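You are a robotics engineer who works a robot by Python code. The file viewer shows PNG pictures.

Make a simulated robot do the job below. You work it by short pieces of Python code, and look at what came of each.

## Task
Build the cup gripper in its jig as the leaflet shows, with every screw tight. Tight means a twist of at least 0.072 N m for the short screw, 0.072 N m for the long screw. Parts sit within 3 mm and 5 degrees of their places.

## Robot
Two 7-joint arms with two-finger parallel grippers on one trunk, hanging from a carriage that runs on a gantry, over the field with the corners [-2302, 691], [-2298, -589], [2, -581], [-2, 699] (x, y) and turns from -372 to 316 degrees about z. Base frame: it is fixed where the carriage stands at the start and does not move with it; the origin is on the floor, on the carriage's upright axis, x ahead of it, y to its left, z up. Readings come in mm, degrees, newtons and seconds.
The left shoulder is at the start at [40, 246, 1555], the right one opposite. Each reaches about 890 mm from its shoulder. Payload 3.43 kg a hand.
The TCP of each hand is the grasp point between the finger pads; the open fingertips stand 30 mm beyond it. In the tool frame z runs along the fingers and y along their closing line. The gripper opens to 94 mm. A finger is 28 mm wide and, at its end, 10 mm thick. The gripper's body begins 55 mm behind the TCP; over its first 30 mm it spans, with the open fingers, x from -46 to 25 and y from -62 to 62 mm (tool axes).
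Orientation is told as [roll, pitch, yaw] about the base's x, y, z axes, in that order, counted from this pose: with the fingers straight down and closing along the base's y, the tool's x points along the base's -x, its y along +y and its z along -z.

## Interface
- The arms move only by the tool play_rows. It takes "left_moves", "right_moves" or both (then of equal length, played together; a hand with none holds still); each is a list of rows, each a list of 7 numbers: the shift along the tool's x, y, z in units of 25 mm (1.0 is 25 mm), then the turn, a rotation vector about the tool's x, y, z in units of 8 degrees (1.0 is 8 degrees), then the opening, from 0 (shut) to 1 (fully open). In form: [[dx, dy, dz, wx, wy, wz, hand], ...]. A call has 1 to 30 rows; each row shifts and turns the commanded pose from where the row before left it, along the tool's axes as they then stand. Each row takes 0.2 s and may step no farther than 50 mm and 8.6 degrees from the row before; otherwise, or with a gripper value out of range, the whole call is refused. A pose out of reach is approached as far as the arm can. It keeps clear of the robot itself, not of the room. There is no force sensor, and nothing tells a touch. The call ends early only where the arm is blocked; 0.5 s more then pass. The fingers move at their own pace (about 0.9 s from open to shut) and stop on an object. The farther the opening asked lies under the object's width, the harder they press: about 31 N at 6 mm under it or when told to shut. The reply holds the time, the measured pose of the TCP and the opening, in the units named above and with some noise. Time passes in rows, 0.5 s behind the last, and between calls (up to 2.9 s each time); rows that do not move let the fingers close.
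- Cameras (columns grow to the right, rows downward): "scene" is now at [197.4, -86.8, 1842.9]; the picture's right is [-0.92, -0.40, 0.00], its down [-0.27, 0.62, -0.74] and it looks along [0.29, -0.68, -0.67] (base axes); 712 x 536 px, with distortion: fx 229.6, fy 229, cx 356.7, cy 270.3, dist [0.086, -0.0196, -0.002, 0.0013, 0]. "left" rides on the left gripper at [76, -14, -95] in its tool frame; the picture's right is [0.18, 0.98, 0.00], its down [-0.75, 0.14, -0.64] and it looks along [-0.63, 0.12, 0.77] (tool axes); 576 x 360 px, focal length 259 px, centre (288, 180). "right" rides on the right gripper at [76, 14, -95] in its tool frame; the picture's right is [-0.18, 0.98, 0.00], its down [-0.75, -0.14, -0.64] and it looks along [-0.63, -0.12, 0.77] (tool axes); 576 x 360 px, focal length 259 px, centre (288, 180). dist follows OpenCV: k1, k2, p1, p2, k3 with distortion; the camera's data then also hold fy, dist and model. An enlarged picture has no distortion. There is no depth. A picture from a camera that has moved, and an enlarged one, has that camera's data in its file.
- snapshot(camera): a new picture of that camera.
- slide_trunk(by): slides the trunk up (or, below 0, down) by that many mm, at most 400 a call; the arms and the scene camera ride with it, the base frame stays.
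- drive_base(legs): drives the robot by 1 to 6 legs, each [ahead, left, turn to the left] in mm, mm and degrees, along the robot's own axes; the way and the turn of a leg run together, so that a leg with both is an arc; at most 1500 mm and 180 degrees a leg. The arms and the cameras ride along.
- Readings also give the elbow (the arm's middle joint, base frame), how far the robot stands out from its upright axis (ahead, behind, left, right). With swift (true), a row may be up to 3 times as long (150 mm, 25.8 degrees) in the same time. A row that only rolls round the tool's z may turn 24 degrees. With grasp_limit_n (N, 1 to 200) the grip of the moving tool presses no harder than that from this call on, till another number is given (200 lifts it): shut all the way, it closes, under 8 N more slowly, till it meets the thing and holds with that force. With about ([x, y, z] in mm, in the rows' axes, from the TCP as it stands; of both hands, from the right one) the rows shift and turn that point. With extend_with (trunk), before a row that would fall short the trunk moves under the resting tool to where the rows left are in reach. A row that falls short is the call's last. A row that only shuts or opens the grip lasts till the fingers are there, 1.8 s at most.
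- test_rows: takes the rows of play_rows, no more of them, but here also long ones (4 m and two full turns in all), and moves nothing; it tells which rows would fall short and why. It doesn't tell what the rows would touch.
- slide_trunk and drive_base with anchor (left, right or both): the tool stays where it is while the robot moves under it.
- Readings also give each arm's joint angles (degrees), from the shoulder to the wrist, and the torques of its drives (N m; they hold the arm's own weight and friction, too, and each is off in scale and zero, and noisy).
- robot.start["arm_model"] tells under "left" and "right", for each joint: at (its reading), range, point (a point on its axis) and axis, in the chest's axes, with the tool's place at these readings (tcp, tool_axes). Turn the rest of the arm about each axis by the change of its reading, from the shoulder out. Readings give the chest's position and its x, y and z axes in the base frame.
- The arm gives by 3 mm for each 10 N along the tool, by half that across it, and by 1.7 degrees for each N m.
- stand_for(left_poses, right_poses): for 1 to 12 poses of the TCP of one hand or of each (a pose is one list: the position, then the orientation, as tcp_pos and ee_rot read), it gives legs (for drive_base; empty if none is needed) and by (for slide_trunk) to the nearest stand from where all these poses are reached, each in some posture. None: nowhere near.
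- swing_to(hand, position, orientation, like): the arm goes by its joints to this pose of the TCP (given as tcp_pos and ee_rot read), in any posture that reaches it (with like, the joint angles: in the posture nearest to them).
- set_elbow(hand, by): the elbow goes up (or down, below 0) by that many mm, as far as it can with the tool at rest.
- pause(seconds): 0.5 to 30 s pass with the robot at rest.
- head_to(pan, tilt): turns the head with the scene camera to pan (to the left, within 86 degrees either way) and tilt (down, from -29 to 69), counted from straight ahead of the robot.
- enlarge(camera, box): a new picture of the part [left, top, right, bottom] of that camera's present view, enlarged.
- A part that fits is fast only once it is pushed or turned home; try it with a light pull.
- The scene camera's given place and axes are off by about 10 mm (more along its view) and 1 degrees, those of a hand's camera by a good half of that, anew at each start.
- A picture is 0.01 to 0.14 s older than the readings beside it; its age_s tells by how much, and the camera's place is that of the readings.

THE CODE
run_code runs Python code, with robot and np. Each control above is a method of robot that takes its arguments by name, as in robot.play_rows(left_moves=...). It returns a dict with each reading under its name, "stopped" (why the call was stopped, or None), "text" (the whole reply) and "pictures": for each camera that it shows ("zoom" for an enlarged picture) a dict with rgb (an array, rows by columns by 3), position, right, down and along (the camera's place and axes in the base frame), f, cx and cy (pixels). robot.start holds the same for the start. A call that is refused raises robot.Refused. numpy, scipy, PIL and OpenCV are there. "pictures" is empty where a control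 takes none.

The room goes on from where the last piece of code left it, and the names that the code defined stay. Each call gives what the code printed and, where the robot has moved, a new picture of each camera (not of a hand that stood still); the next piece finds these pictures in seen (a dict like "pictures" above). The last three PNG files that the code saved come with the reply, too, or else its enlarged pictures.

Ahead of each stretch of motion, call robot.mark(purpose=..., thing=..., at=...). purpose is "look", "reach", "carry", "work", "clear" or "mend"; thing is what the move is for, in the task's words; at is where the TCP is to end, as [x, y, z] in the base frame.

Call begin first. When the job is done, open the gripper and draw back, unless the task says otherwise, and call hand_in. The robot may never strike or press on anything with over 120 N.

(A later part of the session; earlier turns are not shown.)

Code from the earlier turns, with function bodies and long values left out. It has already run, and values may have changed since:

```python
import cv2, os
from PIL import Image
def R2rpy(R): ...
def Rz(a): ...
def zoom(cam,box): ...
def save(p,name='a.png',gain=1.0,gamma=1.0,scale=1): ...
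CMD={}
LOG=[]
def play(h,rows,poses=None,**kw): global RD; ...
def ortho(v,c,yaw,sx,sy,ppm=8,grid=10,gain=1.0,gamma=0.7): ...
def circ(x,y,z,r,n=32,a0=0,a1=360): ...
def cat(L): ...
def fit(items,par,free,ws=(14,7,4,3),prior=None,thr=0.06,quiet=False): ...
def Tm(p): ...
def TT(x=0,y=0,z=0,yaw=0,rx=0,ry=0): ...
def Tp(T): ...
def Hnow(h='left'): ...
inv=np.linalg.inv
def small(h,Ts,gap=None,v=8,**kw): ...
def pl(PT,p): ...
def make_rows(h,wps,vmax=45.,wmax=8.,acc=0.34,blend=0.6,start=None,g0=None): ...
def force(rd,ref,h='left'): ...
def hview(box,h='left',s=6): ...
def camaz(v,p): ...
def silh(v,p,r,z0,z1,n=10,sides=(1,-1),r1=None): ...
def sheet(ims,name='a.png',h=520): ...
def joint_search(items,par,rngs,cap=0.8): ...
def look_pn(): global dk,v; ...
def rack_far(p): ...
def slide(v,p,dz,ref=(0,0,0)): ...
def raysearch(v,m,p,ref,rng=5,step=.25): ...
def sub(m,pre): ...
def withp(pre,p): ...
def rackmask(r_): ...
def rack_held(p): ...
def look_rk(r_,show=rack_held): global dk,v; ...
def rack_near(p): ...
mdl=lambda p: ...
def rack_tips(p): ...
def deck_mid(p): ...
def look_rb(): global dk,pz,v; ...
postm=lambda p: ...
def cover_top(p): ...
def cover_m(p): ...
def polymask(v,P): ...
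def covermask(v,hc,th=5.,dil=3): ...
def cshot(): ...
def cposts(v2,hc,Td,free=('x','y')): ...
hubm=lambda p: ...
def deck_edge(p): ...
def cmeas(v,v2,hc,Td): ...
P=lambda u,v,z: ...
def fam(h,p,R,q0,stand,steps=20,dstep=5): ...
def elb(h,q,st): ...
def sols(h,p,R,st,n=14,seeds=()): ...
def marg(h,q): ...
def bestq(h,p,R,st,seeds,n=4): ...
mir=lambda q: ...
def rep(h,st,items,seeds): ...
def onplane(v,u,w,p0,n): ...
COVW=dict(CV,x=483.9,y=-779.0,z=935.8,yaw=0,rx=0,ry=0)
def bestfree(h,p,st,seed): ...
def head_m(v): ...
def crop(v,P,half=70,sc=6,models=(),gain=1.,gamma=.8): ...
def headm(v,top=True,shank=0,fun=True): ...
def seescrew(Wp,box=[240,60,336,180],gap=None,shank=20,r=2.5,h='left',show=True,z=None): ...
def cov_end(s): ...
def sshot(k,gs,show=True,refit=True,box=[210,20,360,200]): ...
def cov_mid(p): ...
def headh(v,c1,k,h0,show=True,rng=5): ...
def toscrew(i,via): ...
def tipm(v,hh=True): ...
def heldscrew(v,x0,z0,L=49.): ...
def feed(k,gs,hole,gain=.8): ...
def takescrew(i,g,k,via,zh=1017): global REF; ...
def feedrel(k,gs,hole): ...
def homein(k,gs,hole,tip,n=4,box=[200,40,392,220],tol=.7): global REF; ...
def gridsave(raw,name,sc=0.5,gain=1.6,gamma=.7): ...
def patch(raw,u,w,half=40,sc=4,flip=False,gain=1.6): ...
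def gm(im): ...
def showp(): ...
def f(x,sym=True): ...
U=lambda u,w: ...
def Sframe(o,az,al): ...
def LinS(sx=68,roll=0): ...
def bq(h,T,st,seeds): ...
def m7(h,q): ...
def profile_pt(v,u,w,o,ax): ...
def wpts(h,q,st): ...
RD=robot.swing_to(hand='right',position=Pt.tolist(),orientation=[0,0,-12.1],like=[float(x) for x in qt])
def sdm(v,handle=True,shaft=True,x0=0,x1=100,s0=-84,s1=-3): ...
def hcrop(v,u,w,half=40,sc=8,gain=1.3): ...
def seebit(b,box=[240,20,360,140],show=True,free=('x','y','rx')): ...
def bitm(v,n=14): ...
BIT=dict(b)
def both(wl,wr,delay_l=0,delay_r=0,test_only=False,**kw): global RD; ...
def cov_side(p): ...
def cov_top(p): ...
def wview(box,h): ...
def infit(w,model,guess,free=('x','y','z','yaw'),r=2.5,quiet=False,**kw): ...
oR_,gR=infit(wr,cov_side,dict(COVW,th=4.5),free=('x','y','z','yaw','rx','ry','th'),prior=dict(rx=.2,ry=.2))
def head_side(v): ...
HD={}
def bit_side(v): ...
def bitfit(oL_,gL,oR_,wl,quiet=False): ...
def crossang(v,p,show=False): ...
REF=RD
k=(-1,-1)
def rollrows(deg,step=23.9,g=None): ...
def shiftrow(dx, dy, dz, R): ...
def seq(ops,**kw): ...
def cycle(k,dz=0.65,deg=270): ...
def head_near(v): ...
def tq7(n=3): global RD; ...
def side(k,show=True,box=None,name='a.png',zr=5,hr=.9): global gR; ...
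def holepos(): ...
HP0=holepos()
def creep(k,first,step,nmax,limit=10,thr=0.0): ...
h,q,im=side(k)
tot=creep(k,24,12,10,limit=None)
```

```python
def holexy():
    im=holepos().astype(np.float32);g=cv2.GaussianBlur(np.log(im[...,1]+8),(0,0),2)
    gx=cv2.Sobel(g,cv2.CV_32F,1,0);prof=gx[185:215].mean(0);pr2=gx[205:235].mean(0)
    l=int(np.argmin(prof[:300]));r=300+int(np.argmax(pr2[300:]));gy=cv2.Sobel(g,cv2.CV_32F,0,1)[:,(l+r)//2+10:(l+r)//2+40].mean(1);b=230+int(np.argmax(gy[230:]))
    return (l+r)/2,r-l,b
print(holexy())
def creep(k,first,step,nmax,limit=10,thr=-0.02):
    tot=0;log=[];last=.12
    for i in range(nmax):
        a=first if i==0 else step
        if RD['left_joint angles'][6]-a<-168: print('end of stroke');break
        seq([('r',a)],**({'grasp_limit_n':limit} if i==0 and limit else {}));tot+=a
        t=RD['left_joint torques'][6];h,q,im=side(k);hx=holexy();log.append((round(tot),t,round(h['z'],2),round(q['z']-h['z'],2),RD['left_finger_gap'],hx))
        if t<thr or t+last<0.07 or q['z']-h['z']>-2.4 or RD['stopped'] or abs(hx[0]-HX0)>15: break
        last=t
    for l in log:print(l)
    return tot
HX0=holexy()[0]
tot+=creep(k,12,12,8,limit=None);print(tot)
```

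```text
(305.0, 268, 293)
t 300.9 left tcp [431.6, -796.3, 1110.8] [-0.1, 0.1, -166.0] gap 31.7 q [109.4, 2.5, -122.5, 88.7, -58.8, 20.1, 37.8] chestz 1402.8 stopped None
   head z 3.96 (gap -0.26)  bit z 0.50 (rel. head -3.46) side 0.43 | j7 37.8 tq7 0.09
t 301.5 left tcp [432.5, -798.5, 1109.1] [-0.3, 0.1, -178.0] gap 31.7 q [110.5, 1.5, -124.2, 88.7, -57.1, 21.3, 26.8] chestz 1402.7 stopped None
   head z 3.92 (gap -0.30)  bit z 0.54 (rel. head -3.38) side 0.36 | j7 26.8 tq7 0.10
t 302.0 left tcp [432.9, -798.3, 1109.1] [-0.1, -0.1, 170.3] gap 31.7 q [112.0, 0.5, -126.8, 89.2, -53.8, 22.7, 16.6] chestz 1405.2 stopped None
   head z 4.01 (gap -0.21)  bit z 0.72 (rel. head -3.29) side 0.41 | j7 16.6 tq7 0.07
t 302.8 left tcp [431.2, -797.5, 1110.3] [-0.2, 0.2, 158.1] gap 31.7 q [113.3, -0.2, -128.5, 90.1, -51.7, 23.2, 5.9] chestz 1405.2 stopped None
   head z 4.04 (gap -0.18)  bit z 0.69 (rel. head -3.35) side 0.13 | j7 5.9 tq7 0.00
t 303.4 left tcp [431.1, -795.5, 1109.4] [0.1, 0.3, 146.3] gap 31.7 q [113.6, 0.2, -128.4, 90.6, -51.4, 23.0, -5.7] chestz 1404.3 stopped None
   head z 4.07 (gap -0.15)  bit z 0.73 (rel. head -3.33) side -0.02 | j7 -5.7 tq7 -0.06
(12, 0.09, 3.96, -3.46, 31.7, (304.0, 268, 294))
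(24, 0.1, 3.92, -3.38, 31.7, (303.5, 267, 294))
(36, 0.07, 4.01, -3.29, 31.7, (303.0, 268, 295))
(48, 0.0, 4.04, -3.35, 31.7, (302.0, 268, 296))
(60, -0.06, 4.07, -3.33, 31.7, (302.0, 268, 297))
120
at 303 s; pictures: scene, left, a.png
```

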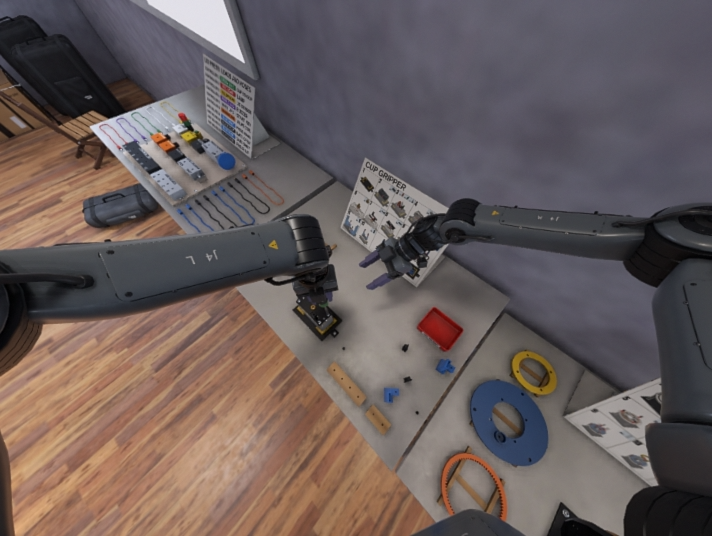

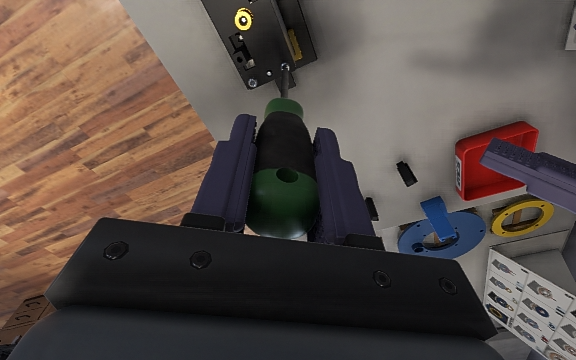

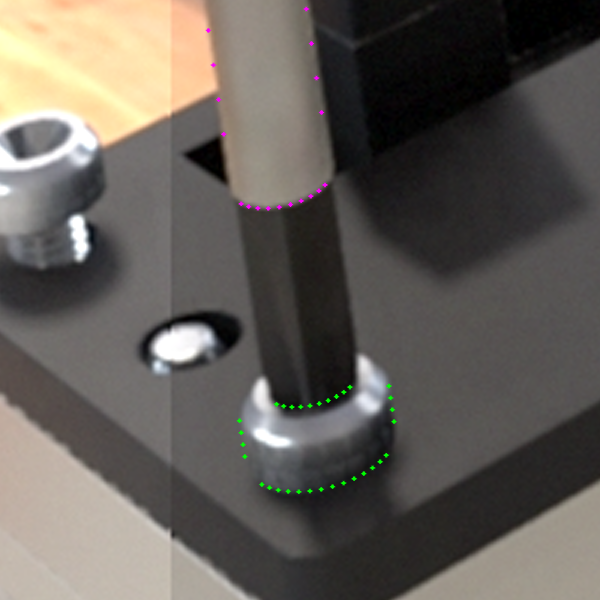

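```python
tq7(7);print(RD['left_ee_rot'],R2rpy(CMD['left'][1]),holexy())
base=[rd['left_joint torques'][6] for h,c,rd in LOG if h=='left' and 250<rd['time_s']<297];print(len(base),np.mean(base),np.std(base))
print(gR)
```

```text
tq7 [-0.06, 0.16, 0.06, 0.11, 0.11, 0.13, 0.07, 0.18] mean 0.095
[0.0, 0.2, 146.2] [  0.   0. 146.] (302.0, 268, 297)
30 0.1276666666666667 0.047587346590827646
{'x': 480.5214051685991, 'y': -782.6673110005406, 'z': 937.5549253992298, 'yaw': 0.2278235387311685, 'rx': -0.01806175514720907, 'ry': -0.005392112435629349, 'hr': 2.825444210956474, 'pr': 3.4506949078865308, 'cr': 7.5659629556459285, 's0': 7.234502975810276, 's1': 40.593584003034174, 'c0': 9.69250016491996, 'c1': 21.215463613442303, 'th': 4.75814291342138}
at 307 s; pictures: scene, 2058_zoom.png
```

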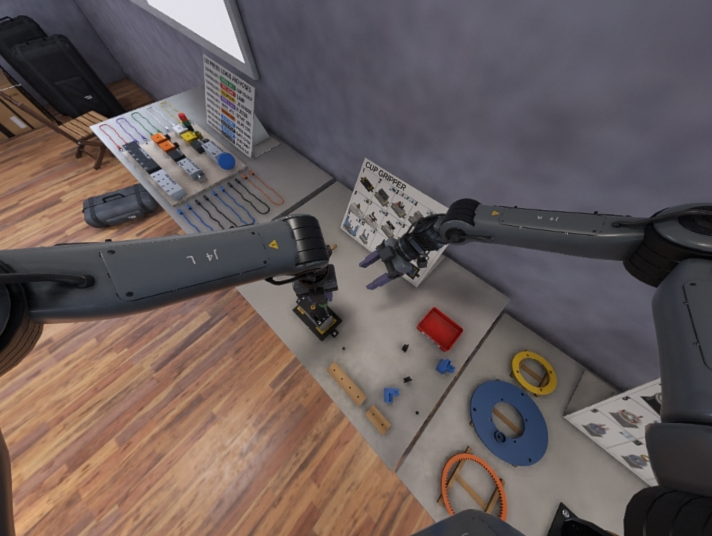

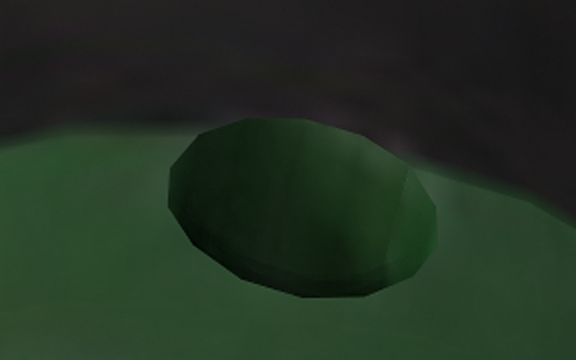

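```python
L=[]
for i in range(3):
    seq([('r',3)]);tot+=3;L.append((RD['left_joint torques'][6],RD['left_ee_rot'][2]-R2rpy(CMD['left'][1])[2],holexy()))
print(L);h,q,im=side(k);print(force(RD,REF))
```

```text
t 307.6 left tcp [431.3, -795.7, 1109.3] [0.0, 0.2, 143.1] gap 31.7 q [113.9, -0.1, -128.9, 90.5, -50.8, 23.5, -8.7] chestz 1404.4 stopped None
t 308.2 left tcp [430.7, -795.9, 1109.3] [-0.3, 0.3, 140.1] gap 31.7 q [114.2, -0.5, -129.3, 90.6, -50.4, 23.6, -11.2] chestz 1404.3 stopped None
t 308.6 left tcp [431.2, -798.1, 1110.4] [-0.2, 0.0, 137.5] gap 31.7 q [114.4, -0.8, -129.7, 90.4, -50.0, 24.1, -13.7] chestz 1404.3 stopped None
[(0.1, np.float64(0.09999999999999432), (302.0, 268, 298)), (0.08, np.float64(0.09999999999999432), (301.5, 267, 298)), (-0.01, np.float64(0.5), (301.5, 267, 298))]
   head z 4.09 (gap -0.13)  bit z 0.45 (rel. head -3.64) side 0.00 | j7 -13.7 tq7 -0.01
[-1.32  0.09  8.58]
at 309 s; pictures: scene, left, a.png
```

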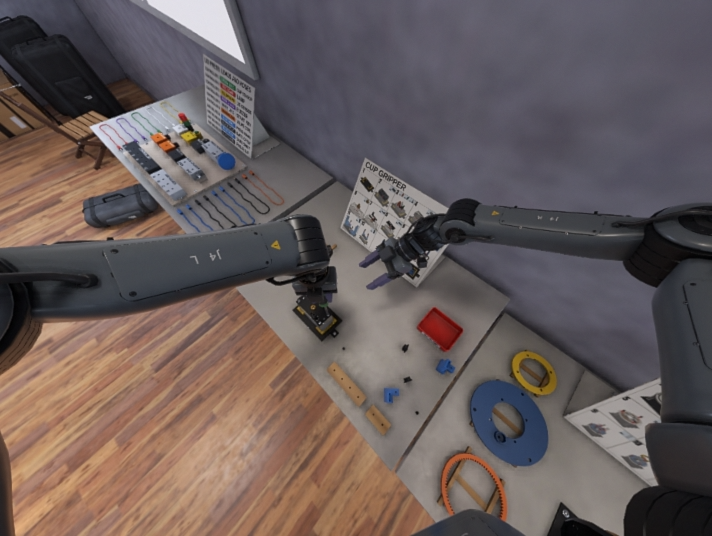

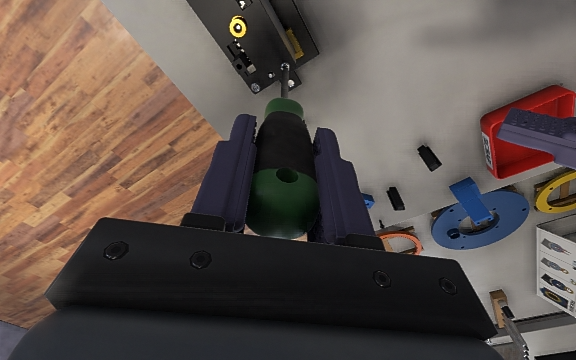

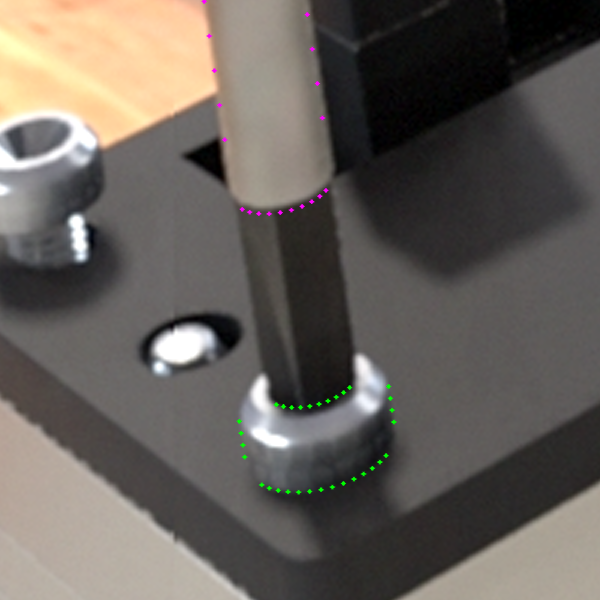

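```python
HX0=holexy()[0];L=[]
for i in range(4):
    seq([('r',8)]);tot+=8;t=RD['left_joint torques'][6];h,q,im=side(k);hx=holexy();L.append((1342+tot,t,round(RD['left_ee_rot'][2]-R2rpy(CMD['left'][1])[2],1),hx,round(q['z']-h['z'],2),RD['left_finger_gap']))
    if t<-0.09 or abs(hx[0]-HX0)>12 or q['z']-h['z']>-2.6: break
for l in L:print(l)
```

```text
t 309.3 left tcp [431.1, -798.3, 1110.4] [-0.3, -0.1, 129.1] gap 31.7 q [114.4, -0.9, -129.8, 90.3, -50.0, 24.2, -22.2] chestz 1402.9 stopped None
   head z 4.13 (gap -0.08)  bit z 0.79 (rel. head -3.34) side 0.02 | j7 -22.2 tq7 0.03
(1479, 0.03, np.float64(0.1), (281.5, 229, 299), -3.34, 31.7)
at 309 s; pictures: scene, left, a.png
```

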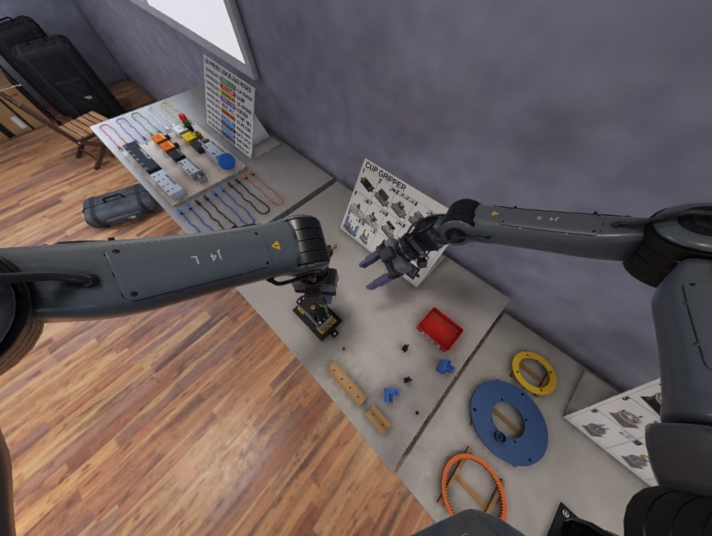

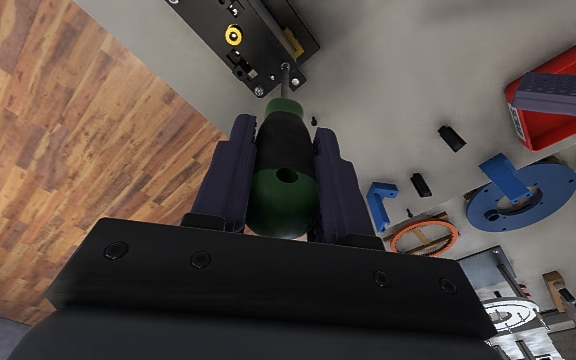

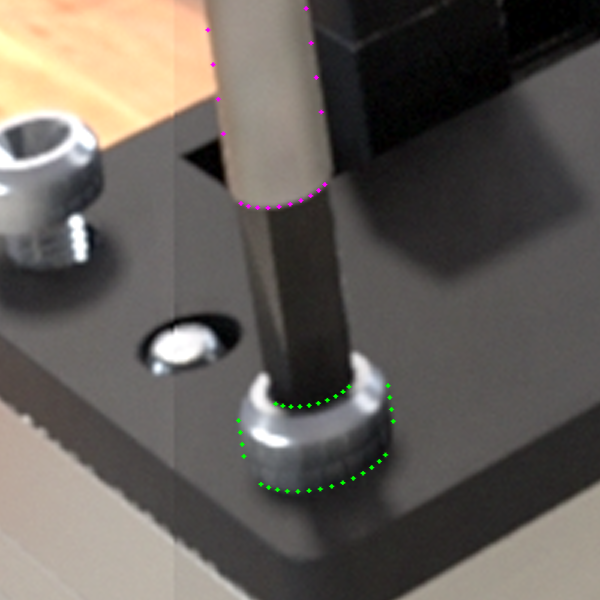

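```python
def holel():
    x,w,b=holexy();return x-w/2,b
HL0=holel()[0];L=[]
for i in range(4):
    seq([('r',10)]);tot+=10;t=RD['left_joint torques'][6];h,q,im=side(k);hx=holel();L.append((1342+tot,t,round(RD['left_ee_rot'][2]-R2rpy(CMD['left'][1])[2],1),hx,round(q['z']-h['z'],2),RD['left_finger_gap']))
    if t<-0.09 or abs(hx[0]-HL0)>12 or q['z']-h['z']>-2.6: break
for l in L:print(l)
```

```text
t 309.8 left tcp [431.4, -798.5, 1110.4] [-0.3, -0.2, 119.2] gap 31.7 q [113.4, -0.5, -128.9, 89.8, -51.3, 23.6, -33.0] chestz 1406.3 stopped None
   head z 4.12 (gap -0.10)  bit z 0.83 (rel. head -3.29) side 0.05 | j7 -33.0 tq7 0.04
t 310.5 left tcp [431.6, -798.6, 1110.4] [-0.1, -0.2, 109.3] gap 31.7 q [114.3, -1.2, -130.3, 90.1, -49.4, 24.4, -41.9] chestz 1406.2 stopped None
   head z 4.15 (gap -0.07)  bit z 0.81 (rel. head -3.35) side 0.09 | j7 -41.9 tq7 0.06
t 311.1 left tcp [430.7, -798.0, 1110.4] [-0.3, 0.0, 99.2] gap 31.7 q [114.2, -0.8, -129.7, 90.5, -50.1, 23.7, -52.0] chestz 1405.0 stopped None
   head z 4.10 (gap -0.12)  bit z 0.82 (rel. head -3.28) side -0.02 | j7 -52.0 tq7 -0.04
t 311.6 left tcp [430.8, -798.0, 1110.4] [-0.2, -0.1, 89.5] gap 31.7 q [113.9, -0.6, -129.4, 90.4, -50.5, 23.6, -62.0] chestz 1405.3 stopped None
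   head z 4.12 (gap -0.09)  bit z 0.83 (rel. head -3.29) side -0.07 | j7 -62.0 tq7 -0.01
(1489, 0.04, np.float64(0.2), (167.0, 300), -3.29, 31.7)
(1499, 0.06, np.float64(0.3), (168.0, 300), -3.35, 31.7)
(1509, -0.04, np.float64(0.2), (167.0, 300), -3.28, 31.7)
(1519, -0.01, np.float64(0.5), (168.0, 301), -3.29, 31.7)
at 312 s; pictures: scene, left, a.png
```

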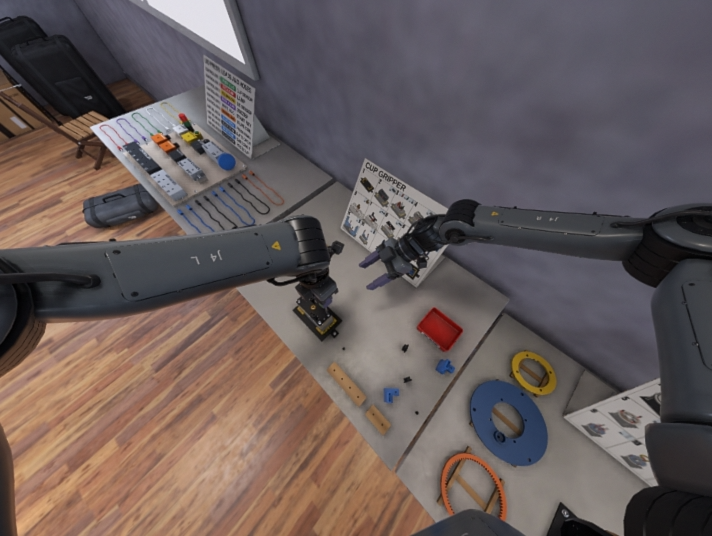

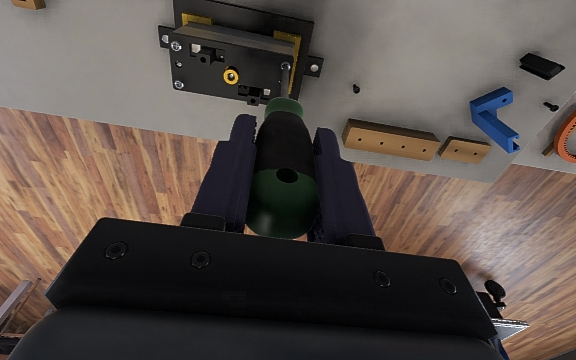

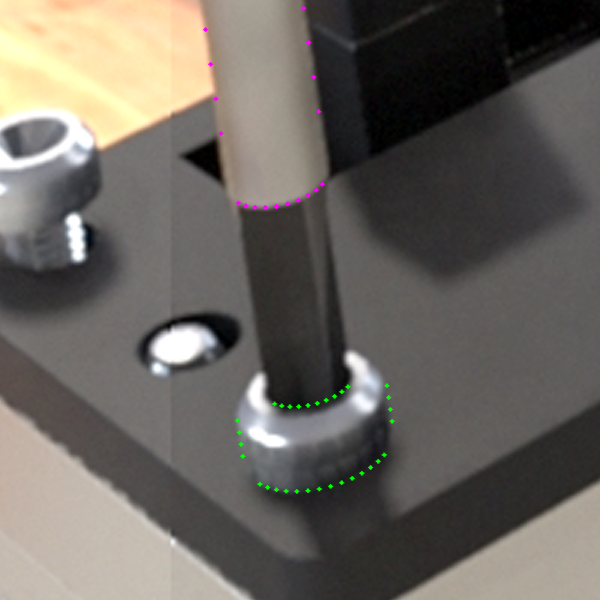

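```python
z=zoom('left',[270,55,302,80]);save(z,'a.png',gain=1.5,gamma=.7,scale=2)
wl=wview([160,0,340,120],'left');oL_,gL=infit(wl,cov_top,COVW,free=('x','y','z','yaw'))
im=ortho(oL_,np.array([HD[k]['x'],HD[k]['y'],3.5]),0,8,8,ppm=45,grid=0,gain=1.4)
wr=wview([225,20,345,110],'right');o,gR=infit(wr,cov_side,dict(gR,x=482.6,y=-778.1,z=933.4),free=('x','y','z','yaw','rx','ry','th'),prior=dict(rx=.2,ry=.2))
Image.fromarray(im).save('b.png')
Image.fromarray(cv2.resize(np.clip(255*(wr['rgb'][::-1,::-1]/255.*1.5)**.7,0,255).astype(np.uint8),None,fx=2,fy=2,interpolation=cv2.INTER_CUBIC)).save('c.png')
```

```text
fit: n 100 of 144 inl 94 med 0.35 x=485.01(0.04) y=-780.02(0.06) z=936.67(0.15) yaw=0.63(0.05)
fit: n 89 of 125 inl 87 med 0.20 x=482.73(0.41) y=-779.65(0.65) z=935.37(0.40) yaw=0.38(0.23) rx=0.00(0.07) ry=-0.74(0.14) th=4.78(0.10)
at 312 s; pictures: a.png, b.png, c.png
```

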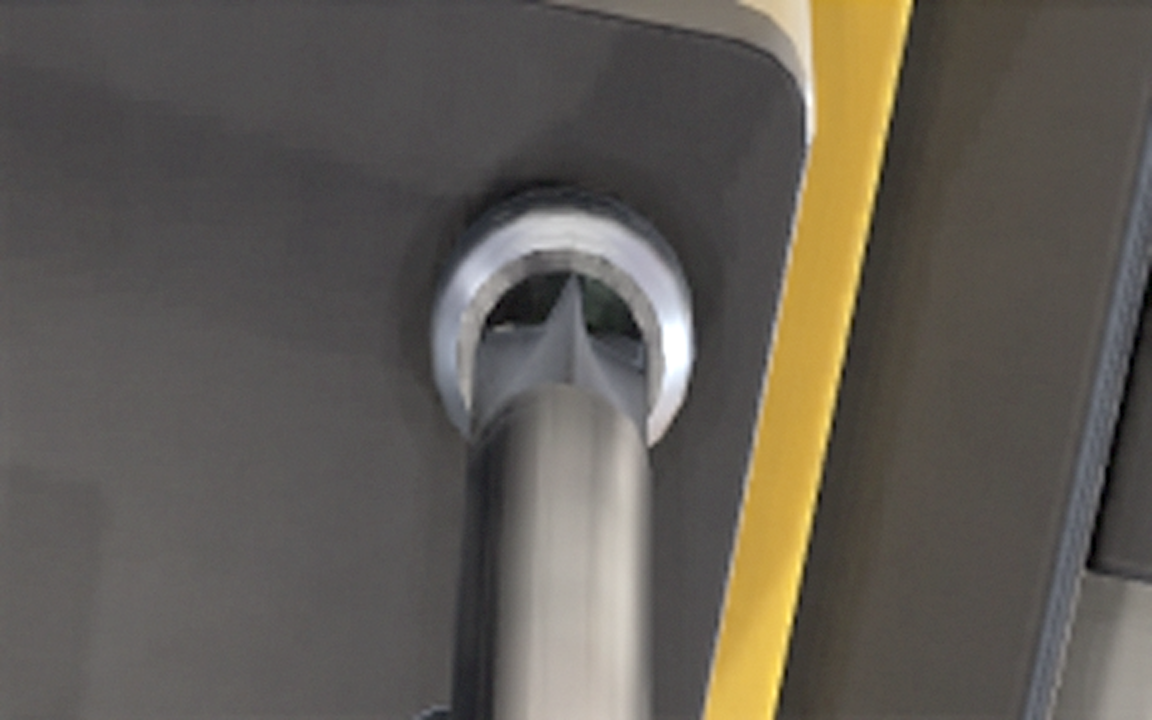

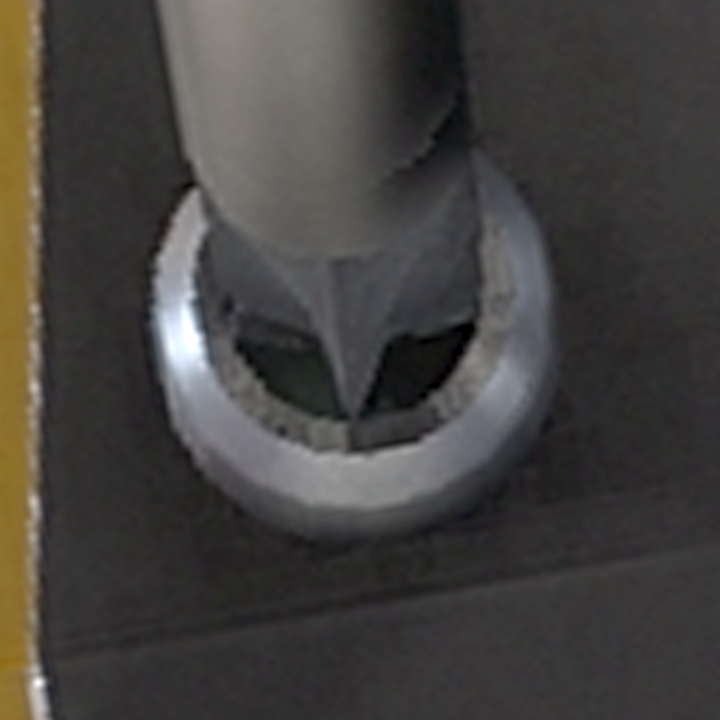

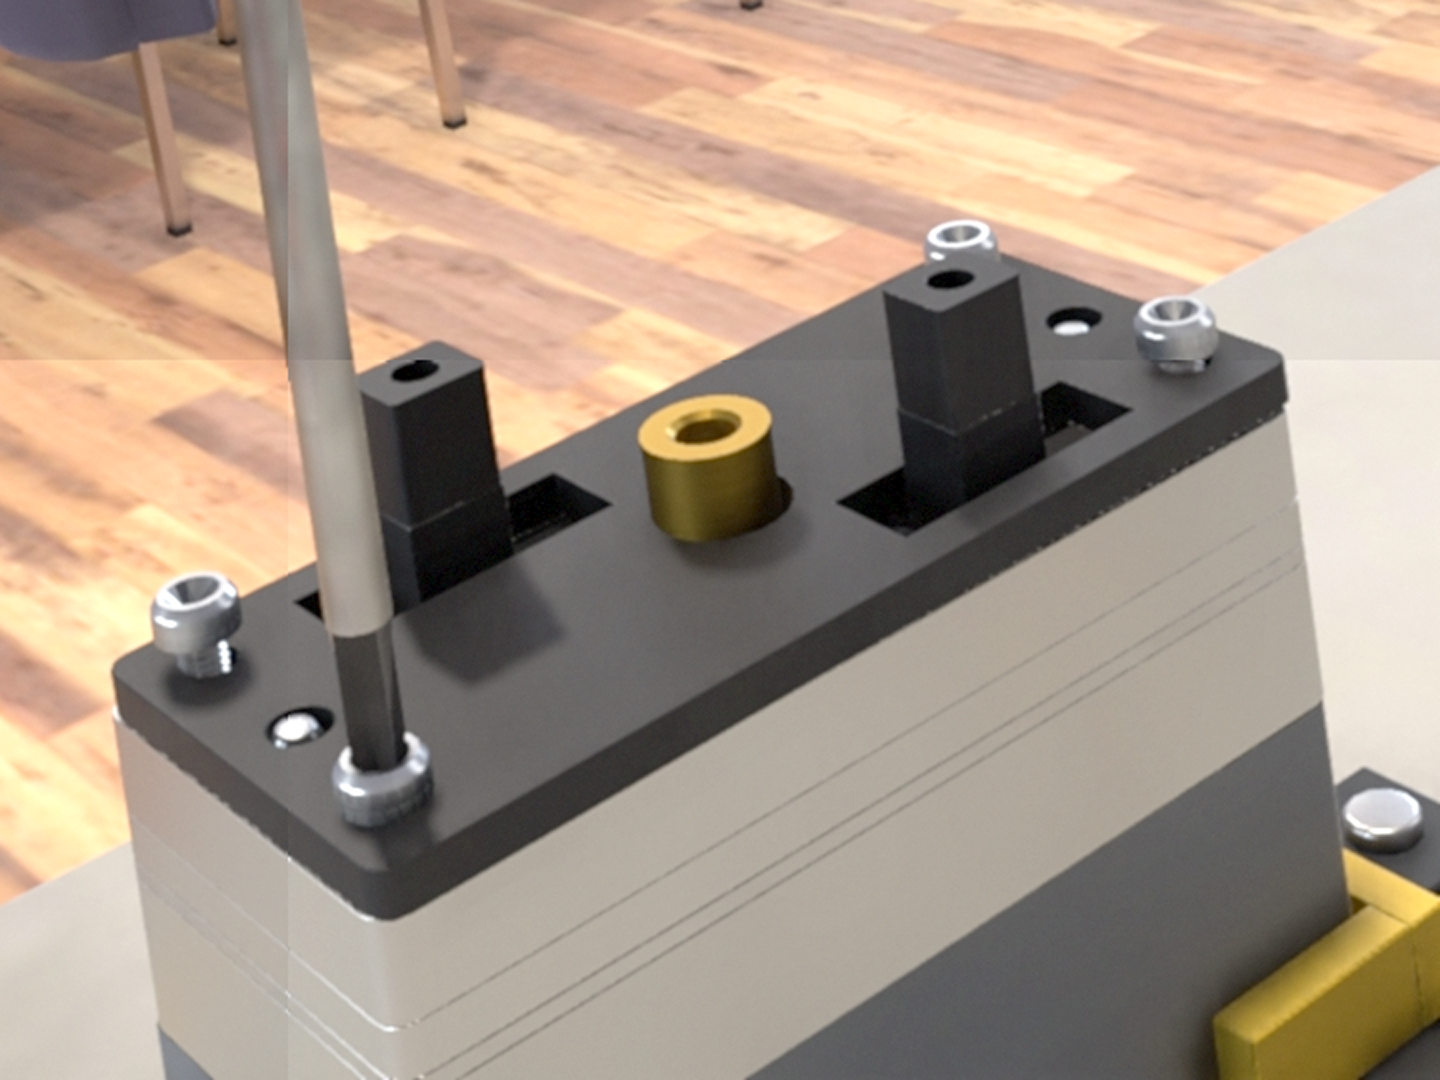

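```python
TOT={(-1,-1):1519}
def headw(k): return np.array([483.9+HD[k]['x'],-779.1+HD[k]['y'],935.8+HD[k]['z']])
def yawnow(): return np.degrees(np.arctan2(Hnow()[1,0],Hnow()[0,0]))
def transfer(P,turn,ztop,via=None,**kw):
    """up, across with the wrist turning back by 'turn' degrees, and down to P"""
    p0=CMD['left'][0];y0=yawnow();n=max(2,int(np.ceil(abs(turn)/60)));wps=[((p0[0],p0[1],p0[2]+9),y0,None,9)]
    A=np.array([p0[0],p0[1],ztop]);B=np.array([P[0],P[1],ztop]);wps.append((A*.93+B*.07,y0+turn*.14,None,20))
    for i in range(1,n+1):
        s=i/n;pos=A+(B-A)*(.07+.93*s) if via is None else (1-s)**2*A+2*s*(1-s)*np.array([via[0],via[1],ztop])+s*s*B
        wps.append((pos,y0+turn*(.14+.86*s),None,35))
    wps.append((np.array(P,float),y0+turn,None,8))
    rows,poses=make_rows('left',wps,wmax=23.,acc=.5,blend=.4)
    t=robot.test_rows(left_moves=rows)['text'];print(len(rows),t[:200])
    if 'every row is in reach' not in t: return False
    return play('left',rows,poses,swift=True,**kw)
def hover(k,box=[160,0,440,140]):
    """bit against the head, in the cover's frame, from both hand cameras"""
    global gR
    wl=wview(box,'left');oL_,gL=infit(wl,cov_top,COVW,free=('x','y','z','yaw','rx','ry'),prior=dict(rx=.3,ry=.5),quiet=True)
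    wr=wview([225,20,345,110],'right');oR_,gR=infit(wr,cov_side,dict(gR,x=482.6,y=-779,z=935),free=('x','y','z','yaw','rx','ry'),prior=dict(rx=.3,ry=.5,yaw=.3),quiet=True)
    its=[(oR_,head_side(oR_)),(oL_,headm(oL_))];p=joint_search(its,HD[k],dict(z=(1.2,.2),x=(.5,.25),y=(.5,.25)));HD[k]=fit(its,p,['x','y','z'],ws=(3,2),quiet=True)
    pb=bitfit(oL_,gL,oR_,wl,quiet=True);th=(inv(wl['Th'])@Tm(gL)@Tm(pb))[:3,3]
    d=np.array([HD[k][a]-pb[a] for a in 'xyz']);print('   head',[round(HD[k][a],2) for a in 'xyz'],'head-bit',d.round(2),'tip in hand',th.round(2),'cover ry %.2f rx %.2f'%(gR['ry'],gR['rx']))
    im1=ortho(oL_,np.array([HD[k]['x'],HD[k]['y'],HD[k]['z']-.9]),0,10,10,ppm=25,grid=5,gain=1.3);im2=crop(oR_,[pb['x'],pb['y'],pb['z']+3],100,3,[bit_side(oR_)(pb),head_side(oR_)(HD[k])],gain=1.6)[::-1,::-1]
    sheet([im1,im2],h=600);return d,th
k=(1,1);P=headw(k)+[0,0,173.4+9]
robot.mark(purpose='work',thing='long screw',at=(P-[0,0,13]).round(0).tolist())
print(yawnow());transfer(P,(-90-yawnow())%360,1134,grasp_limit_n=200)
d,th=hover(k)
```

```text
89.00000000000001
11 every row is in reach
t 314.2 left tcp [533.7, -761.3, 1123.9] [0.1, 0.6, -90.3] gap 31.5 q [103.0, 10.7, -115.8, 74.8, -71.2, 18.3, 91.5] chestz 1405.3 stopped None
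   head [51.81, 18.31, 6.06] head-bit [-0.8  -1.51 -8.29] tip in hand [   0.13    0.93 -173.06] cover ry -0.84 rx -0.00
at 314 s; pictures: scene, left, a.png
```

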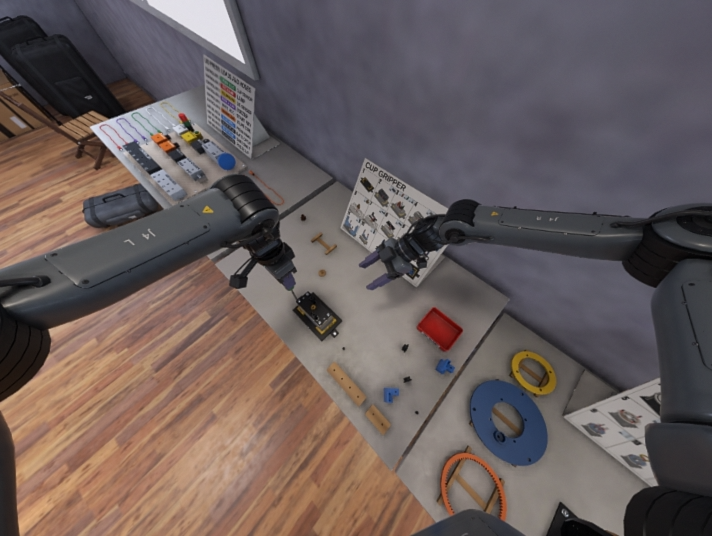

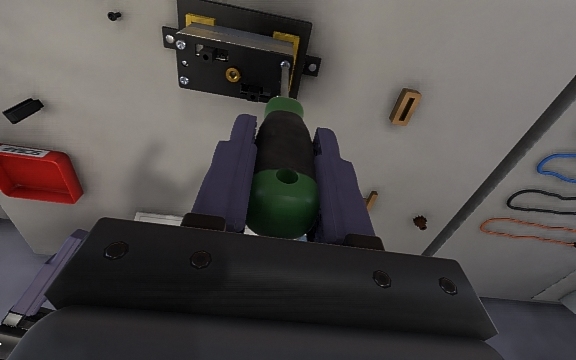

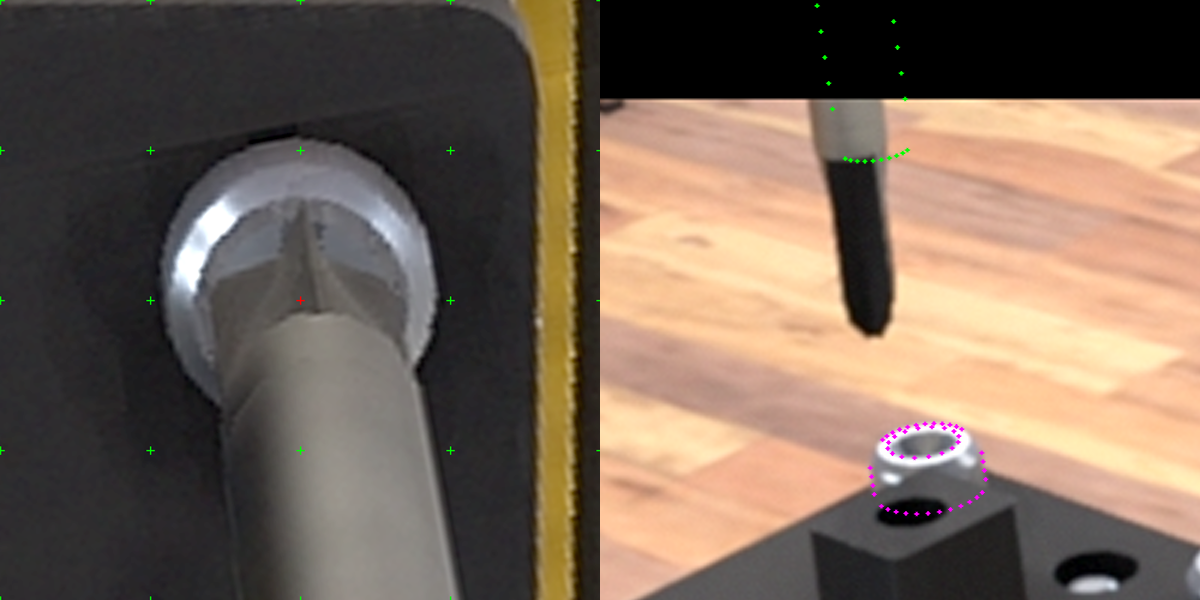

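```python
RBOX=[225,15,345,135]
def hover(k,box=[160,0,440,140]):
    global gR,BIT
    wl=wview(box,'left');oL_,gL=infit(wl,cov_top,dict(COVW,ry=gR['ry']),free=('x','y','z','yaw','rx','ry'),r=4,prior=dict(rx=.2,ry=.2),quiet=True)
    wr=wview(RBOX,'right');oR_,gR=infit(wr,cov_side,dict(gR,x=482.6,y=-779,z=935),free=('x','y','z','yaw','rx','ry'),prior=dict(rx=.3,ry=.5,yaw=.3),quiet=True)
    its=[(oR_,head_side(oR_)),(oL_,headm(oL_))];p=joint_search(its,HD[k],dict(z=(1.2,.2),x=(.5,.25),y=(.5,.25)));HD[k]=fit(its,p,['x','y','z'],ws=(3,2),quiet=True)
    hv=wl['hv'];m=bitm(hv);ring=lambda p:pl(circ(0,0,15.6,2.95,12,130,250),p)
    b=joint_search([(hv,m)],dict(BIT),dict(y=(4,.2)));b=joint_search([(hv,ring)],b,dict(x=(5,.15)),cap=2);b=fit([(hv,m)],b,['x','y'],ws=(3,2),quiet=True)
    T=inv(Tm(gL))@wl['Th']@TT(b['x'],b['y'],b['z']);pb=Tp(T);pb.update(yaw=0,rx=0,ry=0)
    its=[(oL_,bitm(oL_)),(oR_,bit_side(oR_))];pb=joint_search(its,pb,dict(x=(.7,.35),y=(.7,.35),z=(2,.5)));pb=fit(its,pb,['x','y','z','rx','ry'],ws=(3,2),prior=dict(rx=.5,ry=.5),quiet=True)
    th=(inv(wl['Th'])@Tm(gL)@Tm(pb))[:3,3]
    d=np.array([HD[k][a]-pb[a] for a in 'xyz']);print('   head',[round(HD[k][a],2) for a in 'xyz'],'head-bit',d.round(2),'tip in hand',th.round(2),'(left only %.2f %.2f)'%(b['x'],b['y']),'cover ry %.2f rx %.2f'%(gR['ry'],gR['rx']),'gL',[round(gL[a],1) for a in 'xyz'])
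    im1=crop(oL_,[pb['x'],pb['y'],pb['z']+3],100,3,[bitm(oL_)(pb),headm(oL_)(HD[k])],gain=1.3);im2=crop(oR_,[pb['x'],pb['y'],pb['z']+3],100,3,[bit_side(oR_)(pb),head_side(oR_)(HD[k])],gain=1.6)[::-1,::-1]
    sheet([im1,im2],h=600);return d,th
d,th=hover(k)
```

```text
head [51.76, 18.32, 6.13] head-bit [ 0.14 -3.46 -8.23] tip in hand [  -1.76    0.02 -173.43] (left only -1.85 1.07) cover ry -0.84 rx -0.00 gL [484.6, -780.3, 936.5]
at 314 s; pictures: a.png
```

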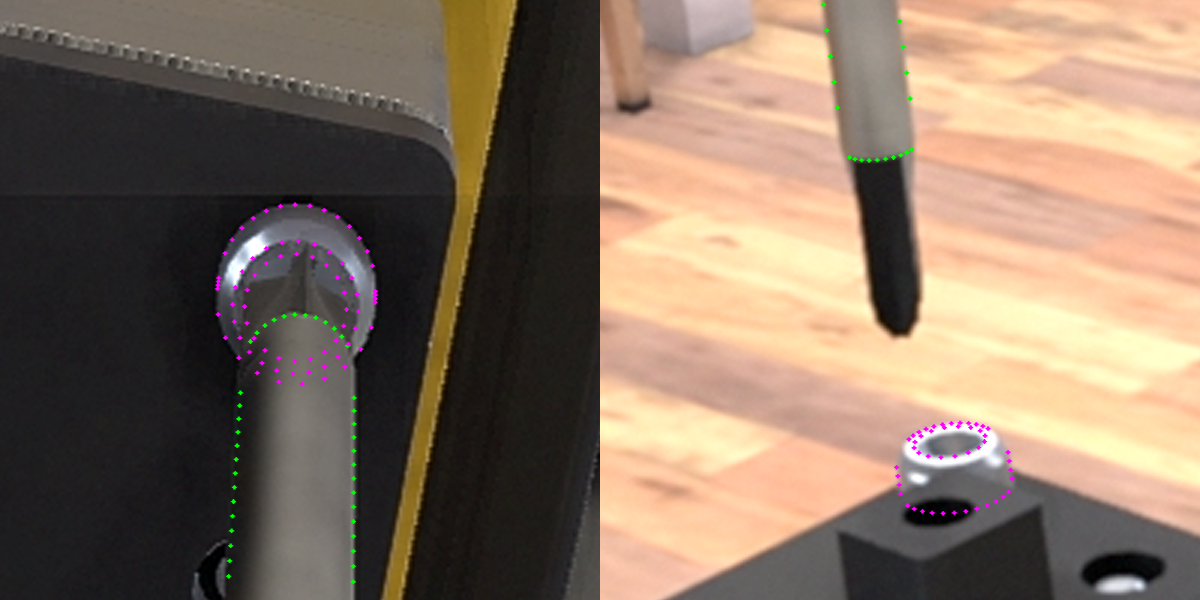

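```python
BIT.update(x=-1.8,y=0)
def side(k,show=True,box=None,name='a.png',zr=5,hr=.9):
    global gR
    wr=wview(RBOX if box is None else box,'right')
    o,gR=infit(wr,cov_side,dict(gR,x=482.6,y=-779,z=935),free=('x','y','z','ry'),r=2.5,quiet=True,prior=dict(ry=.5))
    hd=HD[k];zb=CMD['left'][0][2]+BIT['z']-935.8+2
    pb=dict(x=hd['x'],y=hd['y'],z=zb,yaw=0,rx=0,ry=0);mb=bit_side(o);a0=camaz(o,hd)[0];az=np.radians(a0+90)
    pp=lambda p:dict(pb,x=hd['x']+p['u']*np.cos(az),y=hd['y']+p['u']*np.sin(az),z=p['z'])
    mm=lambda p:mb(pp(p));ring=lambda p:pl(circ(0,0,15.6,2.95,12,a0-55,a0+55),pp(p))
    q=joint_search([(o,mm)],dict(u=0,z=zb),dict(u=(2.5,.2)));q=joint_search([(o,ring)],q,dict(z=(zr,.15)),cap=2)
    q=fit([(o,mm)],q,['u','z'],ws=(2,2),quiet=True,prior=dict(z=3))
    m=head_near(o) if k!=(1,1) else (lambda p:pl(cat([circ(0,0,0,p['rf'],12,a0-60,a0+60),silh(o,p,p['R'],-p['ch'],-2.5,3)]),p))
    h=joint_search([(o,m)],dict(hd,z=hd['z']-.3),dict(z=(hr,.1)),cap=1.5);h=fit([(o,m)],h,['z'],ws=(2,2),quiet=True,prior=dict(z=2));HD[k]=h
    print('   head z %.2f  bit z %.2f (rel. head %.2f) side %.2f | j7 %.1f tq7 %.2f | cover ry %.2f'%(h['z'],q['z'],q['z']-h['z'],q['u'],RD['left_joint angles'][6],RD['left_joint torques'][6],gR['ry']))
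    im=crop(o,[hd['x'],hd['y'],hd['z']+5],100,3,[m(h),mm(q)],gain=1.6)[::-1,::-1]
    if show: Image.fromarray(im).save(name)
    return h,q,im
def engage(d,th,press=2.3):
    global REF
    REF=RD;ecc=(Hnow()[:3,:3]@[th[0],th[1],0])[:2];a=np.array(d[:2]);H0=Hnow()
    small('left',[TT(*(.9*a),d[2]+2.5)@H0,TT(*(.9*a),d[2]-2.5)@H0,TT(*(.9*a+.8*ecc),d[2]-3.1-press)@H0],v=5)
    h,q,im=side(k);print('   F',force(RD,REF));return q['z']-h['z']<-2.3
print(engage(d,th))
```

```text
t 315.3 left tcp [534.9, -763.5, 1112.4] [0.1, 0.3, -90.3] gap 31.5 q [101.7, 10.3, -116.1, 73.8, -70.4, 17.6, 91.2] chestz 1405.4 stopped None
   head z 5.47  bit z 2.37 (rel. head -3.10) side 0.80 | j7 91.2 tq7 0.08 | cover ry -1.18
   F [ 0.4  -1.32  5.12]
True
at 315 s; pictures: scene, left, a.png
```

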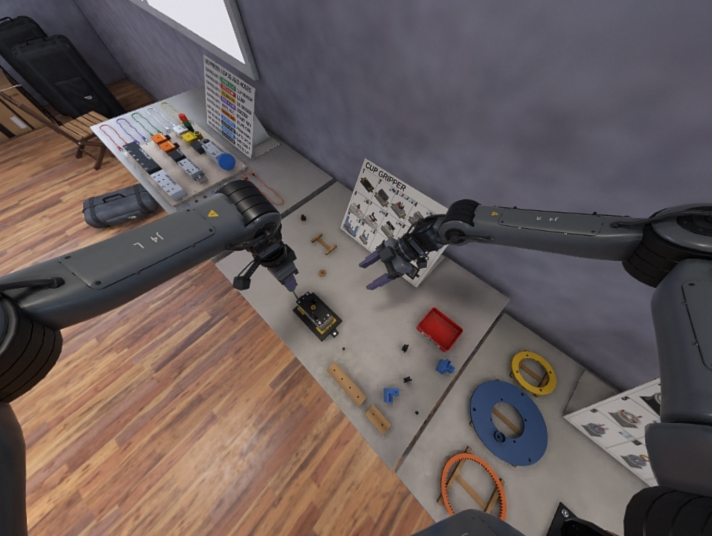

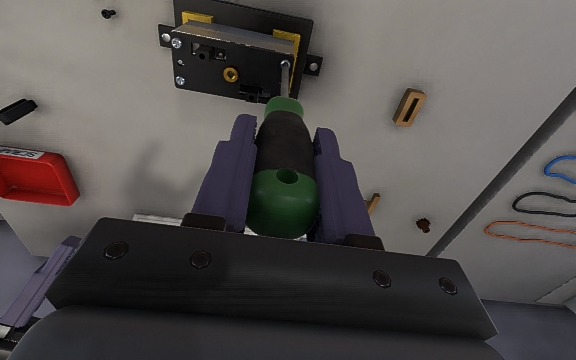

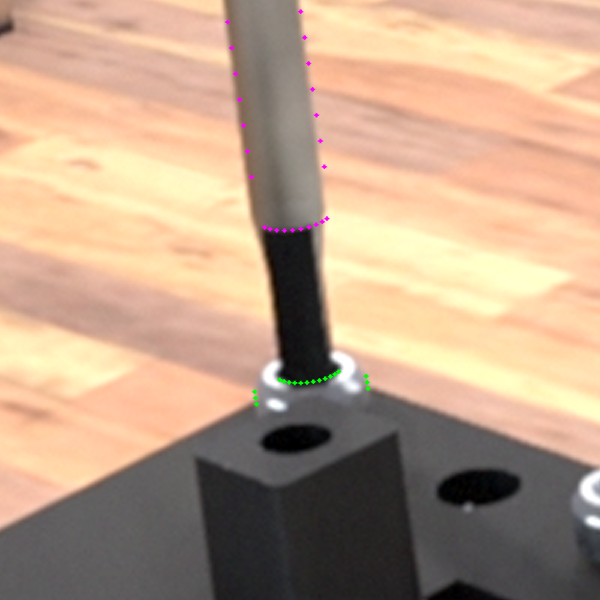

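```python
def ecc_now():
    hv=hview([250,35,346,95],'left');m=bitm(hv);ring=lambda p:pl(circ(0,0,15.6,2.95,12,130,250),p)
    b=joint_search([(hv,ring)],dict(BIT,y=0),dict(x=(3,.15),y=(.6,.2)),cap=2);b=fit([(hv,ring)],b,['x','y'],ws=(2,2),quiet=True,prior=dict(y=1));return b['x'],b['y']
def cycle(k,deg=270,back=270,dz=None):
    dz=deg/360*.8 if dz is None else dz
    ex=ecc_now()[0];BIT['x']=ex;Rend=Rz(back-deg)@Hnow()[:3,:3];e=-0.7*(Rend@[ex,0,0]) if abs(ex)>.9 else np.zeros(3)
    ok=seq([('r',deg),('s',0,0,4),('s',0,0,4),('r',-back),('s',e[0],e[1],-3),('s',0,0,-3.2),('s',-e[0],-e[1],-1.8-dz)])
    if not ok: return False,None
    TOT[k]=TOT.get(k,0)+deg
    h,q,im=side(k,show=False);print('   total',TOT[k],'ecc %.2f'%ex,'F',force(RD,REF).round(1));return q['z']-h['z']<-2.3,im
def cycles(k,n):
    ims=[]
    for i in range(n):
        ok,im=cycle(k)
        if im is not None: ims.append(im)
        if not ok:print('STOP');break
    if ims: sheet(ims,h=min(600,1400//len(ims)))
    return ok
cycles(k,3)
```

```text
t 321.5 left tcp [536.3, -765.3, 1114.8] [-0.5, -0.2, -90.3] gap 31.5 q [99.5, 11.2, -112.2, 72.7, -73.0, 15.4, 89.4] chestz 1407.7 stopped None
   head z 4.84  bit z 3.71 (rel. head -1.13) side 1.29 | j7 89.4 tq7 0.24 | cover ry -1.20
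   total 270 ecc -4.63 F [-0.9 -1.1 10.2]
STOP
at 322 s; pictures: scene, a.png
```

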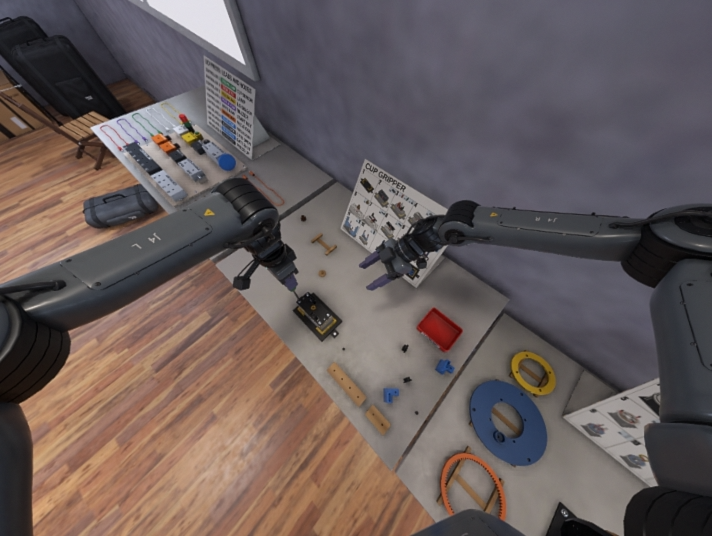

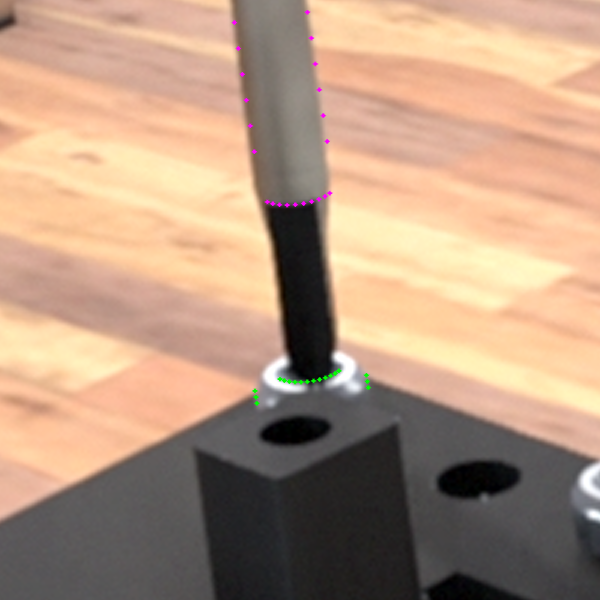

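```python
BIT['x']=-1.8
z=zoom('left',[270,52,302,77]);save(z,'b.png',gain=1.5,gamma=.7,scale=2)
d,th=hover(k)
```

```text
head [51.82, 18.09, 3.88] head-bit [ 1.74 -1.95  0.29] tip in hand [  -6.08   -0.46 -174.69] (left only -5.12 -0.54) cover ry -1.19 rx 0.03 gL [483.7, -779.1, 935.3]
at 322 s; pictures: b.png, a.png
```

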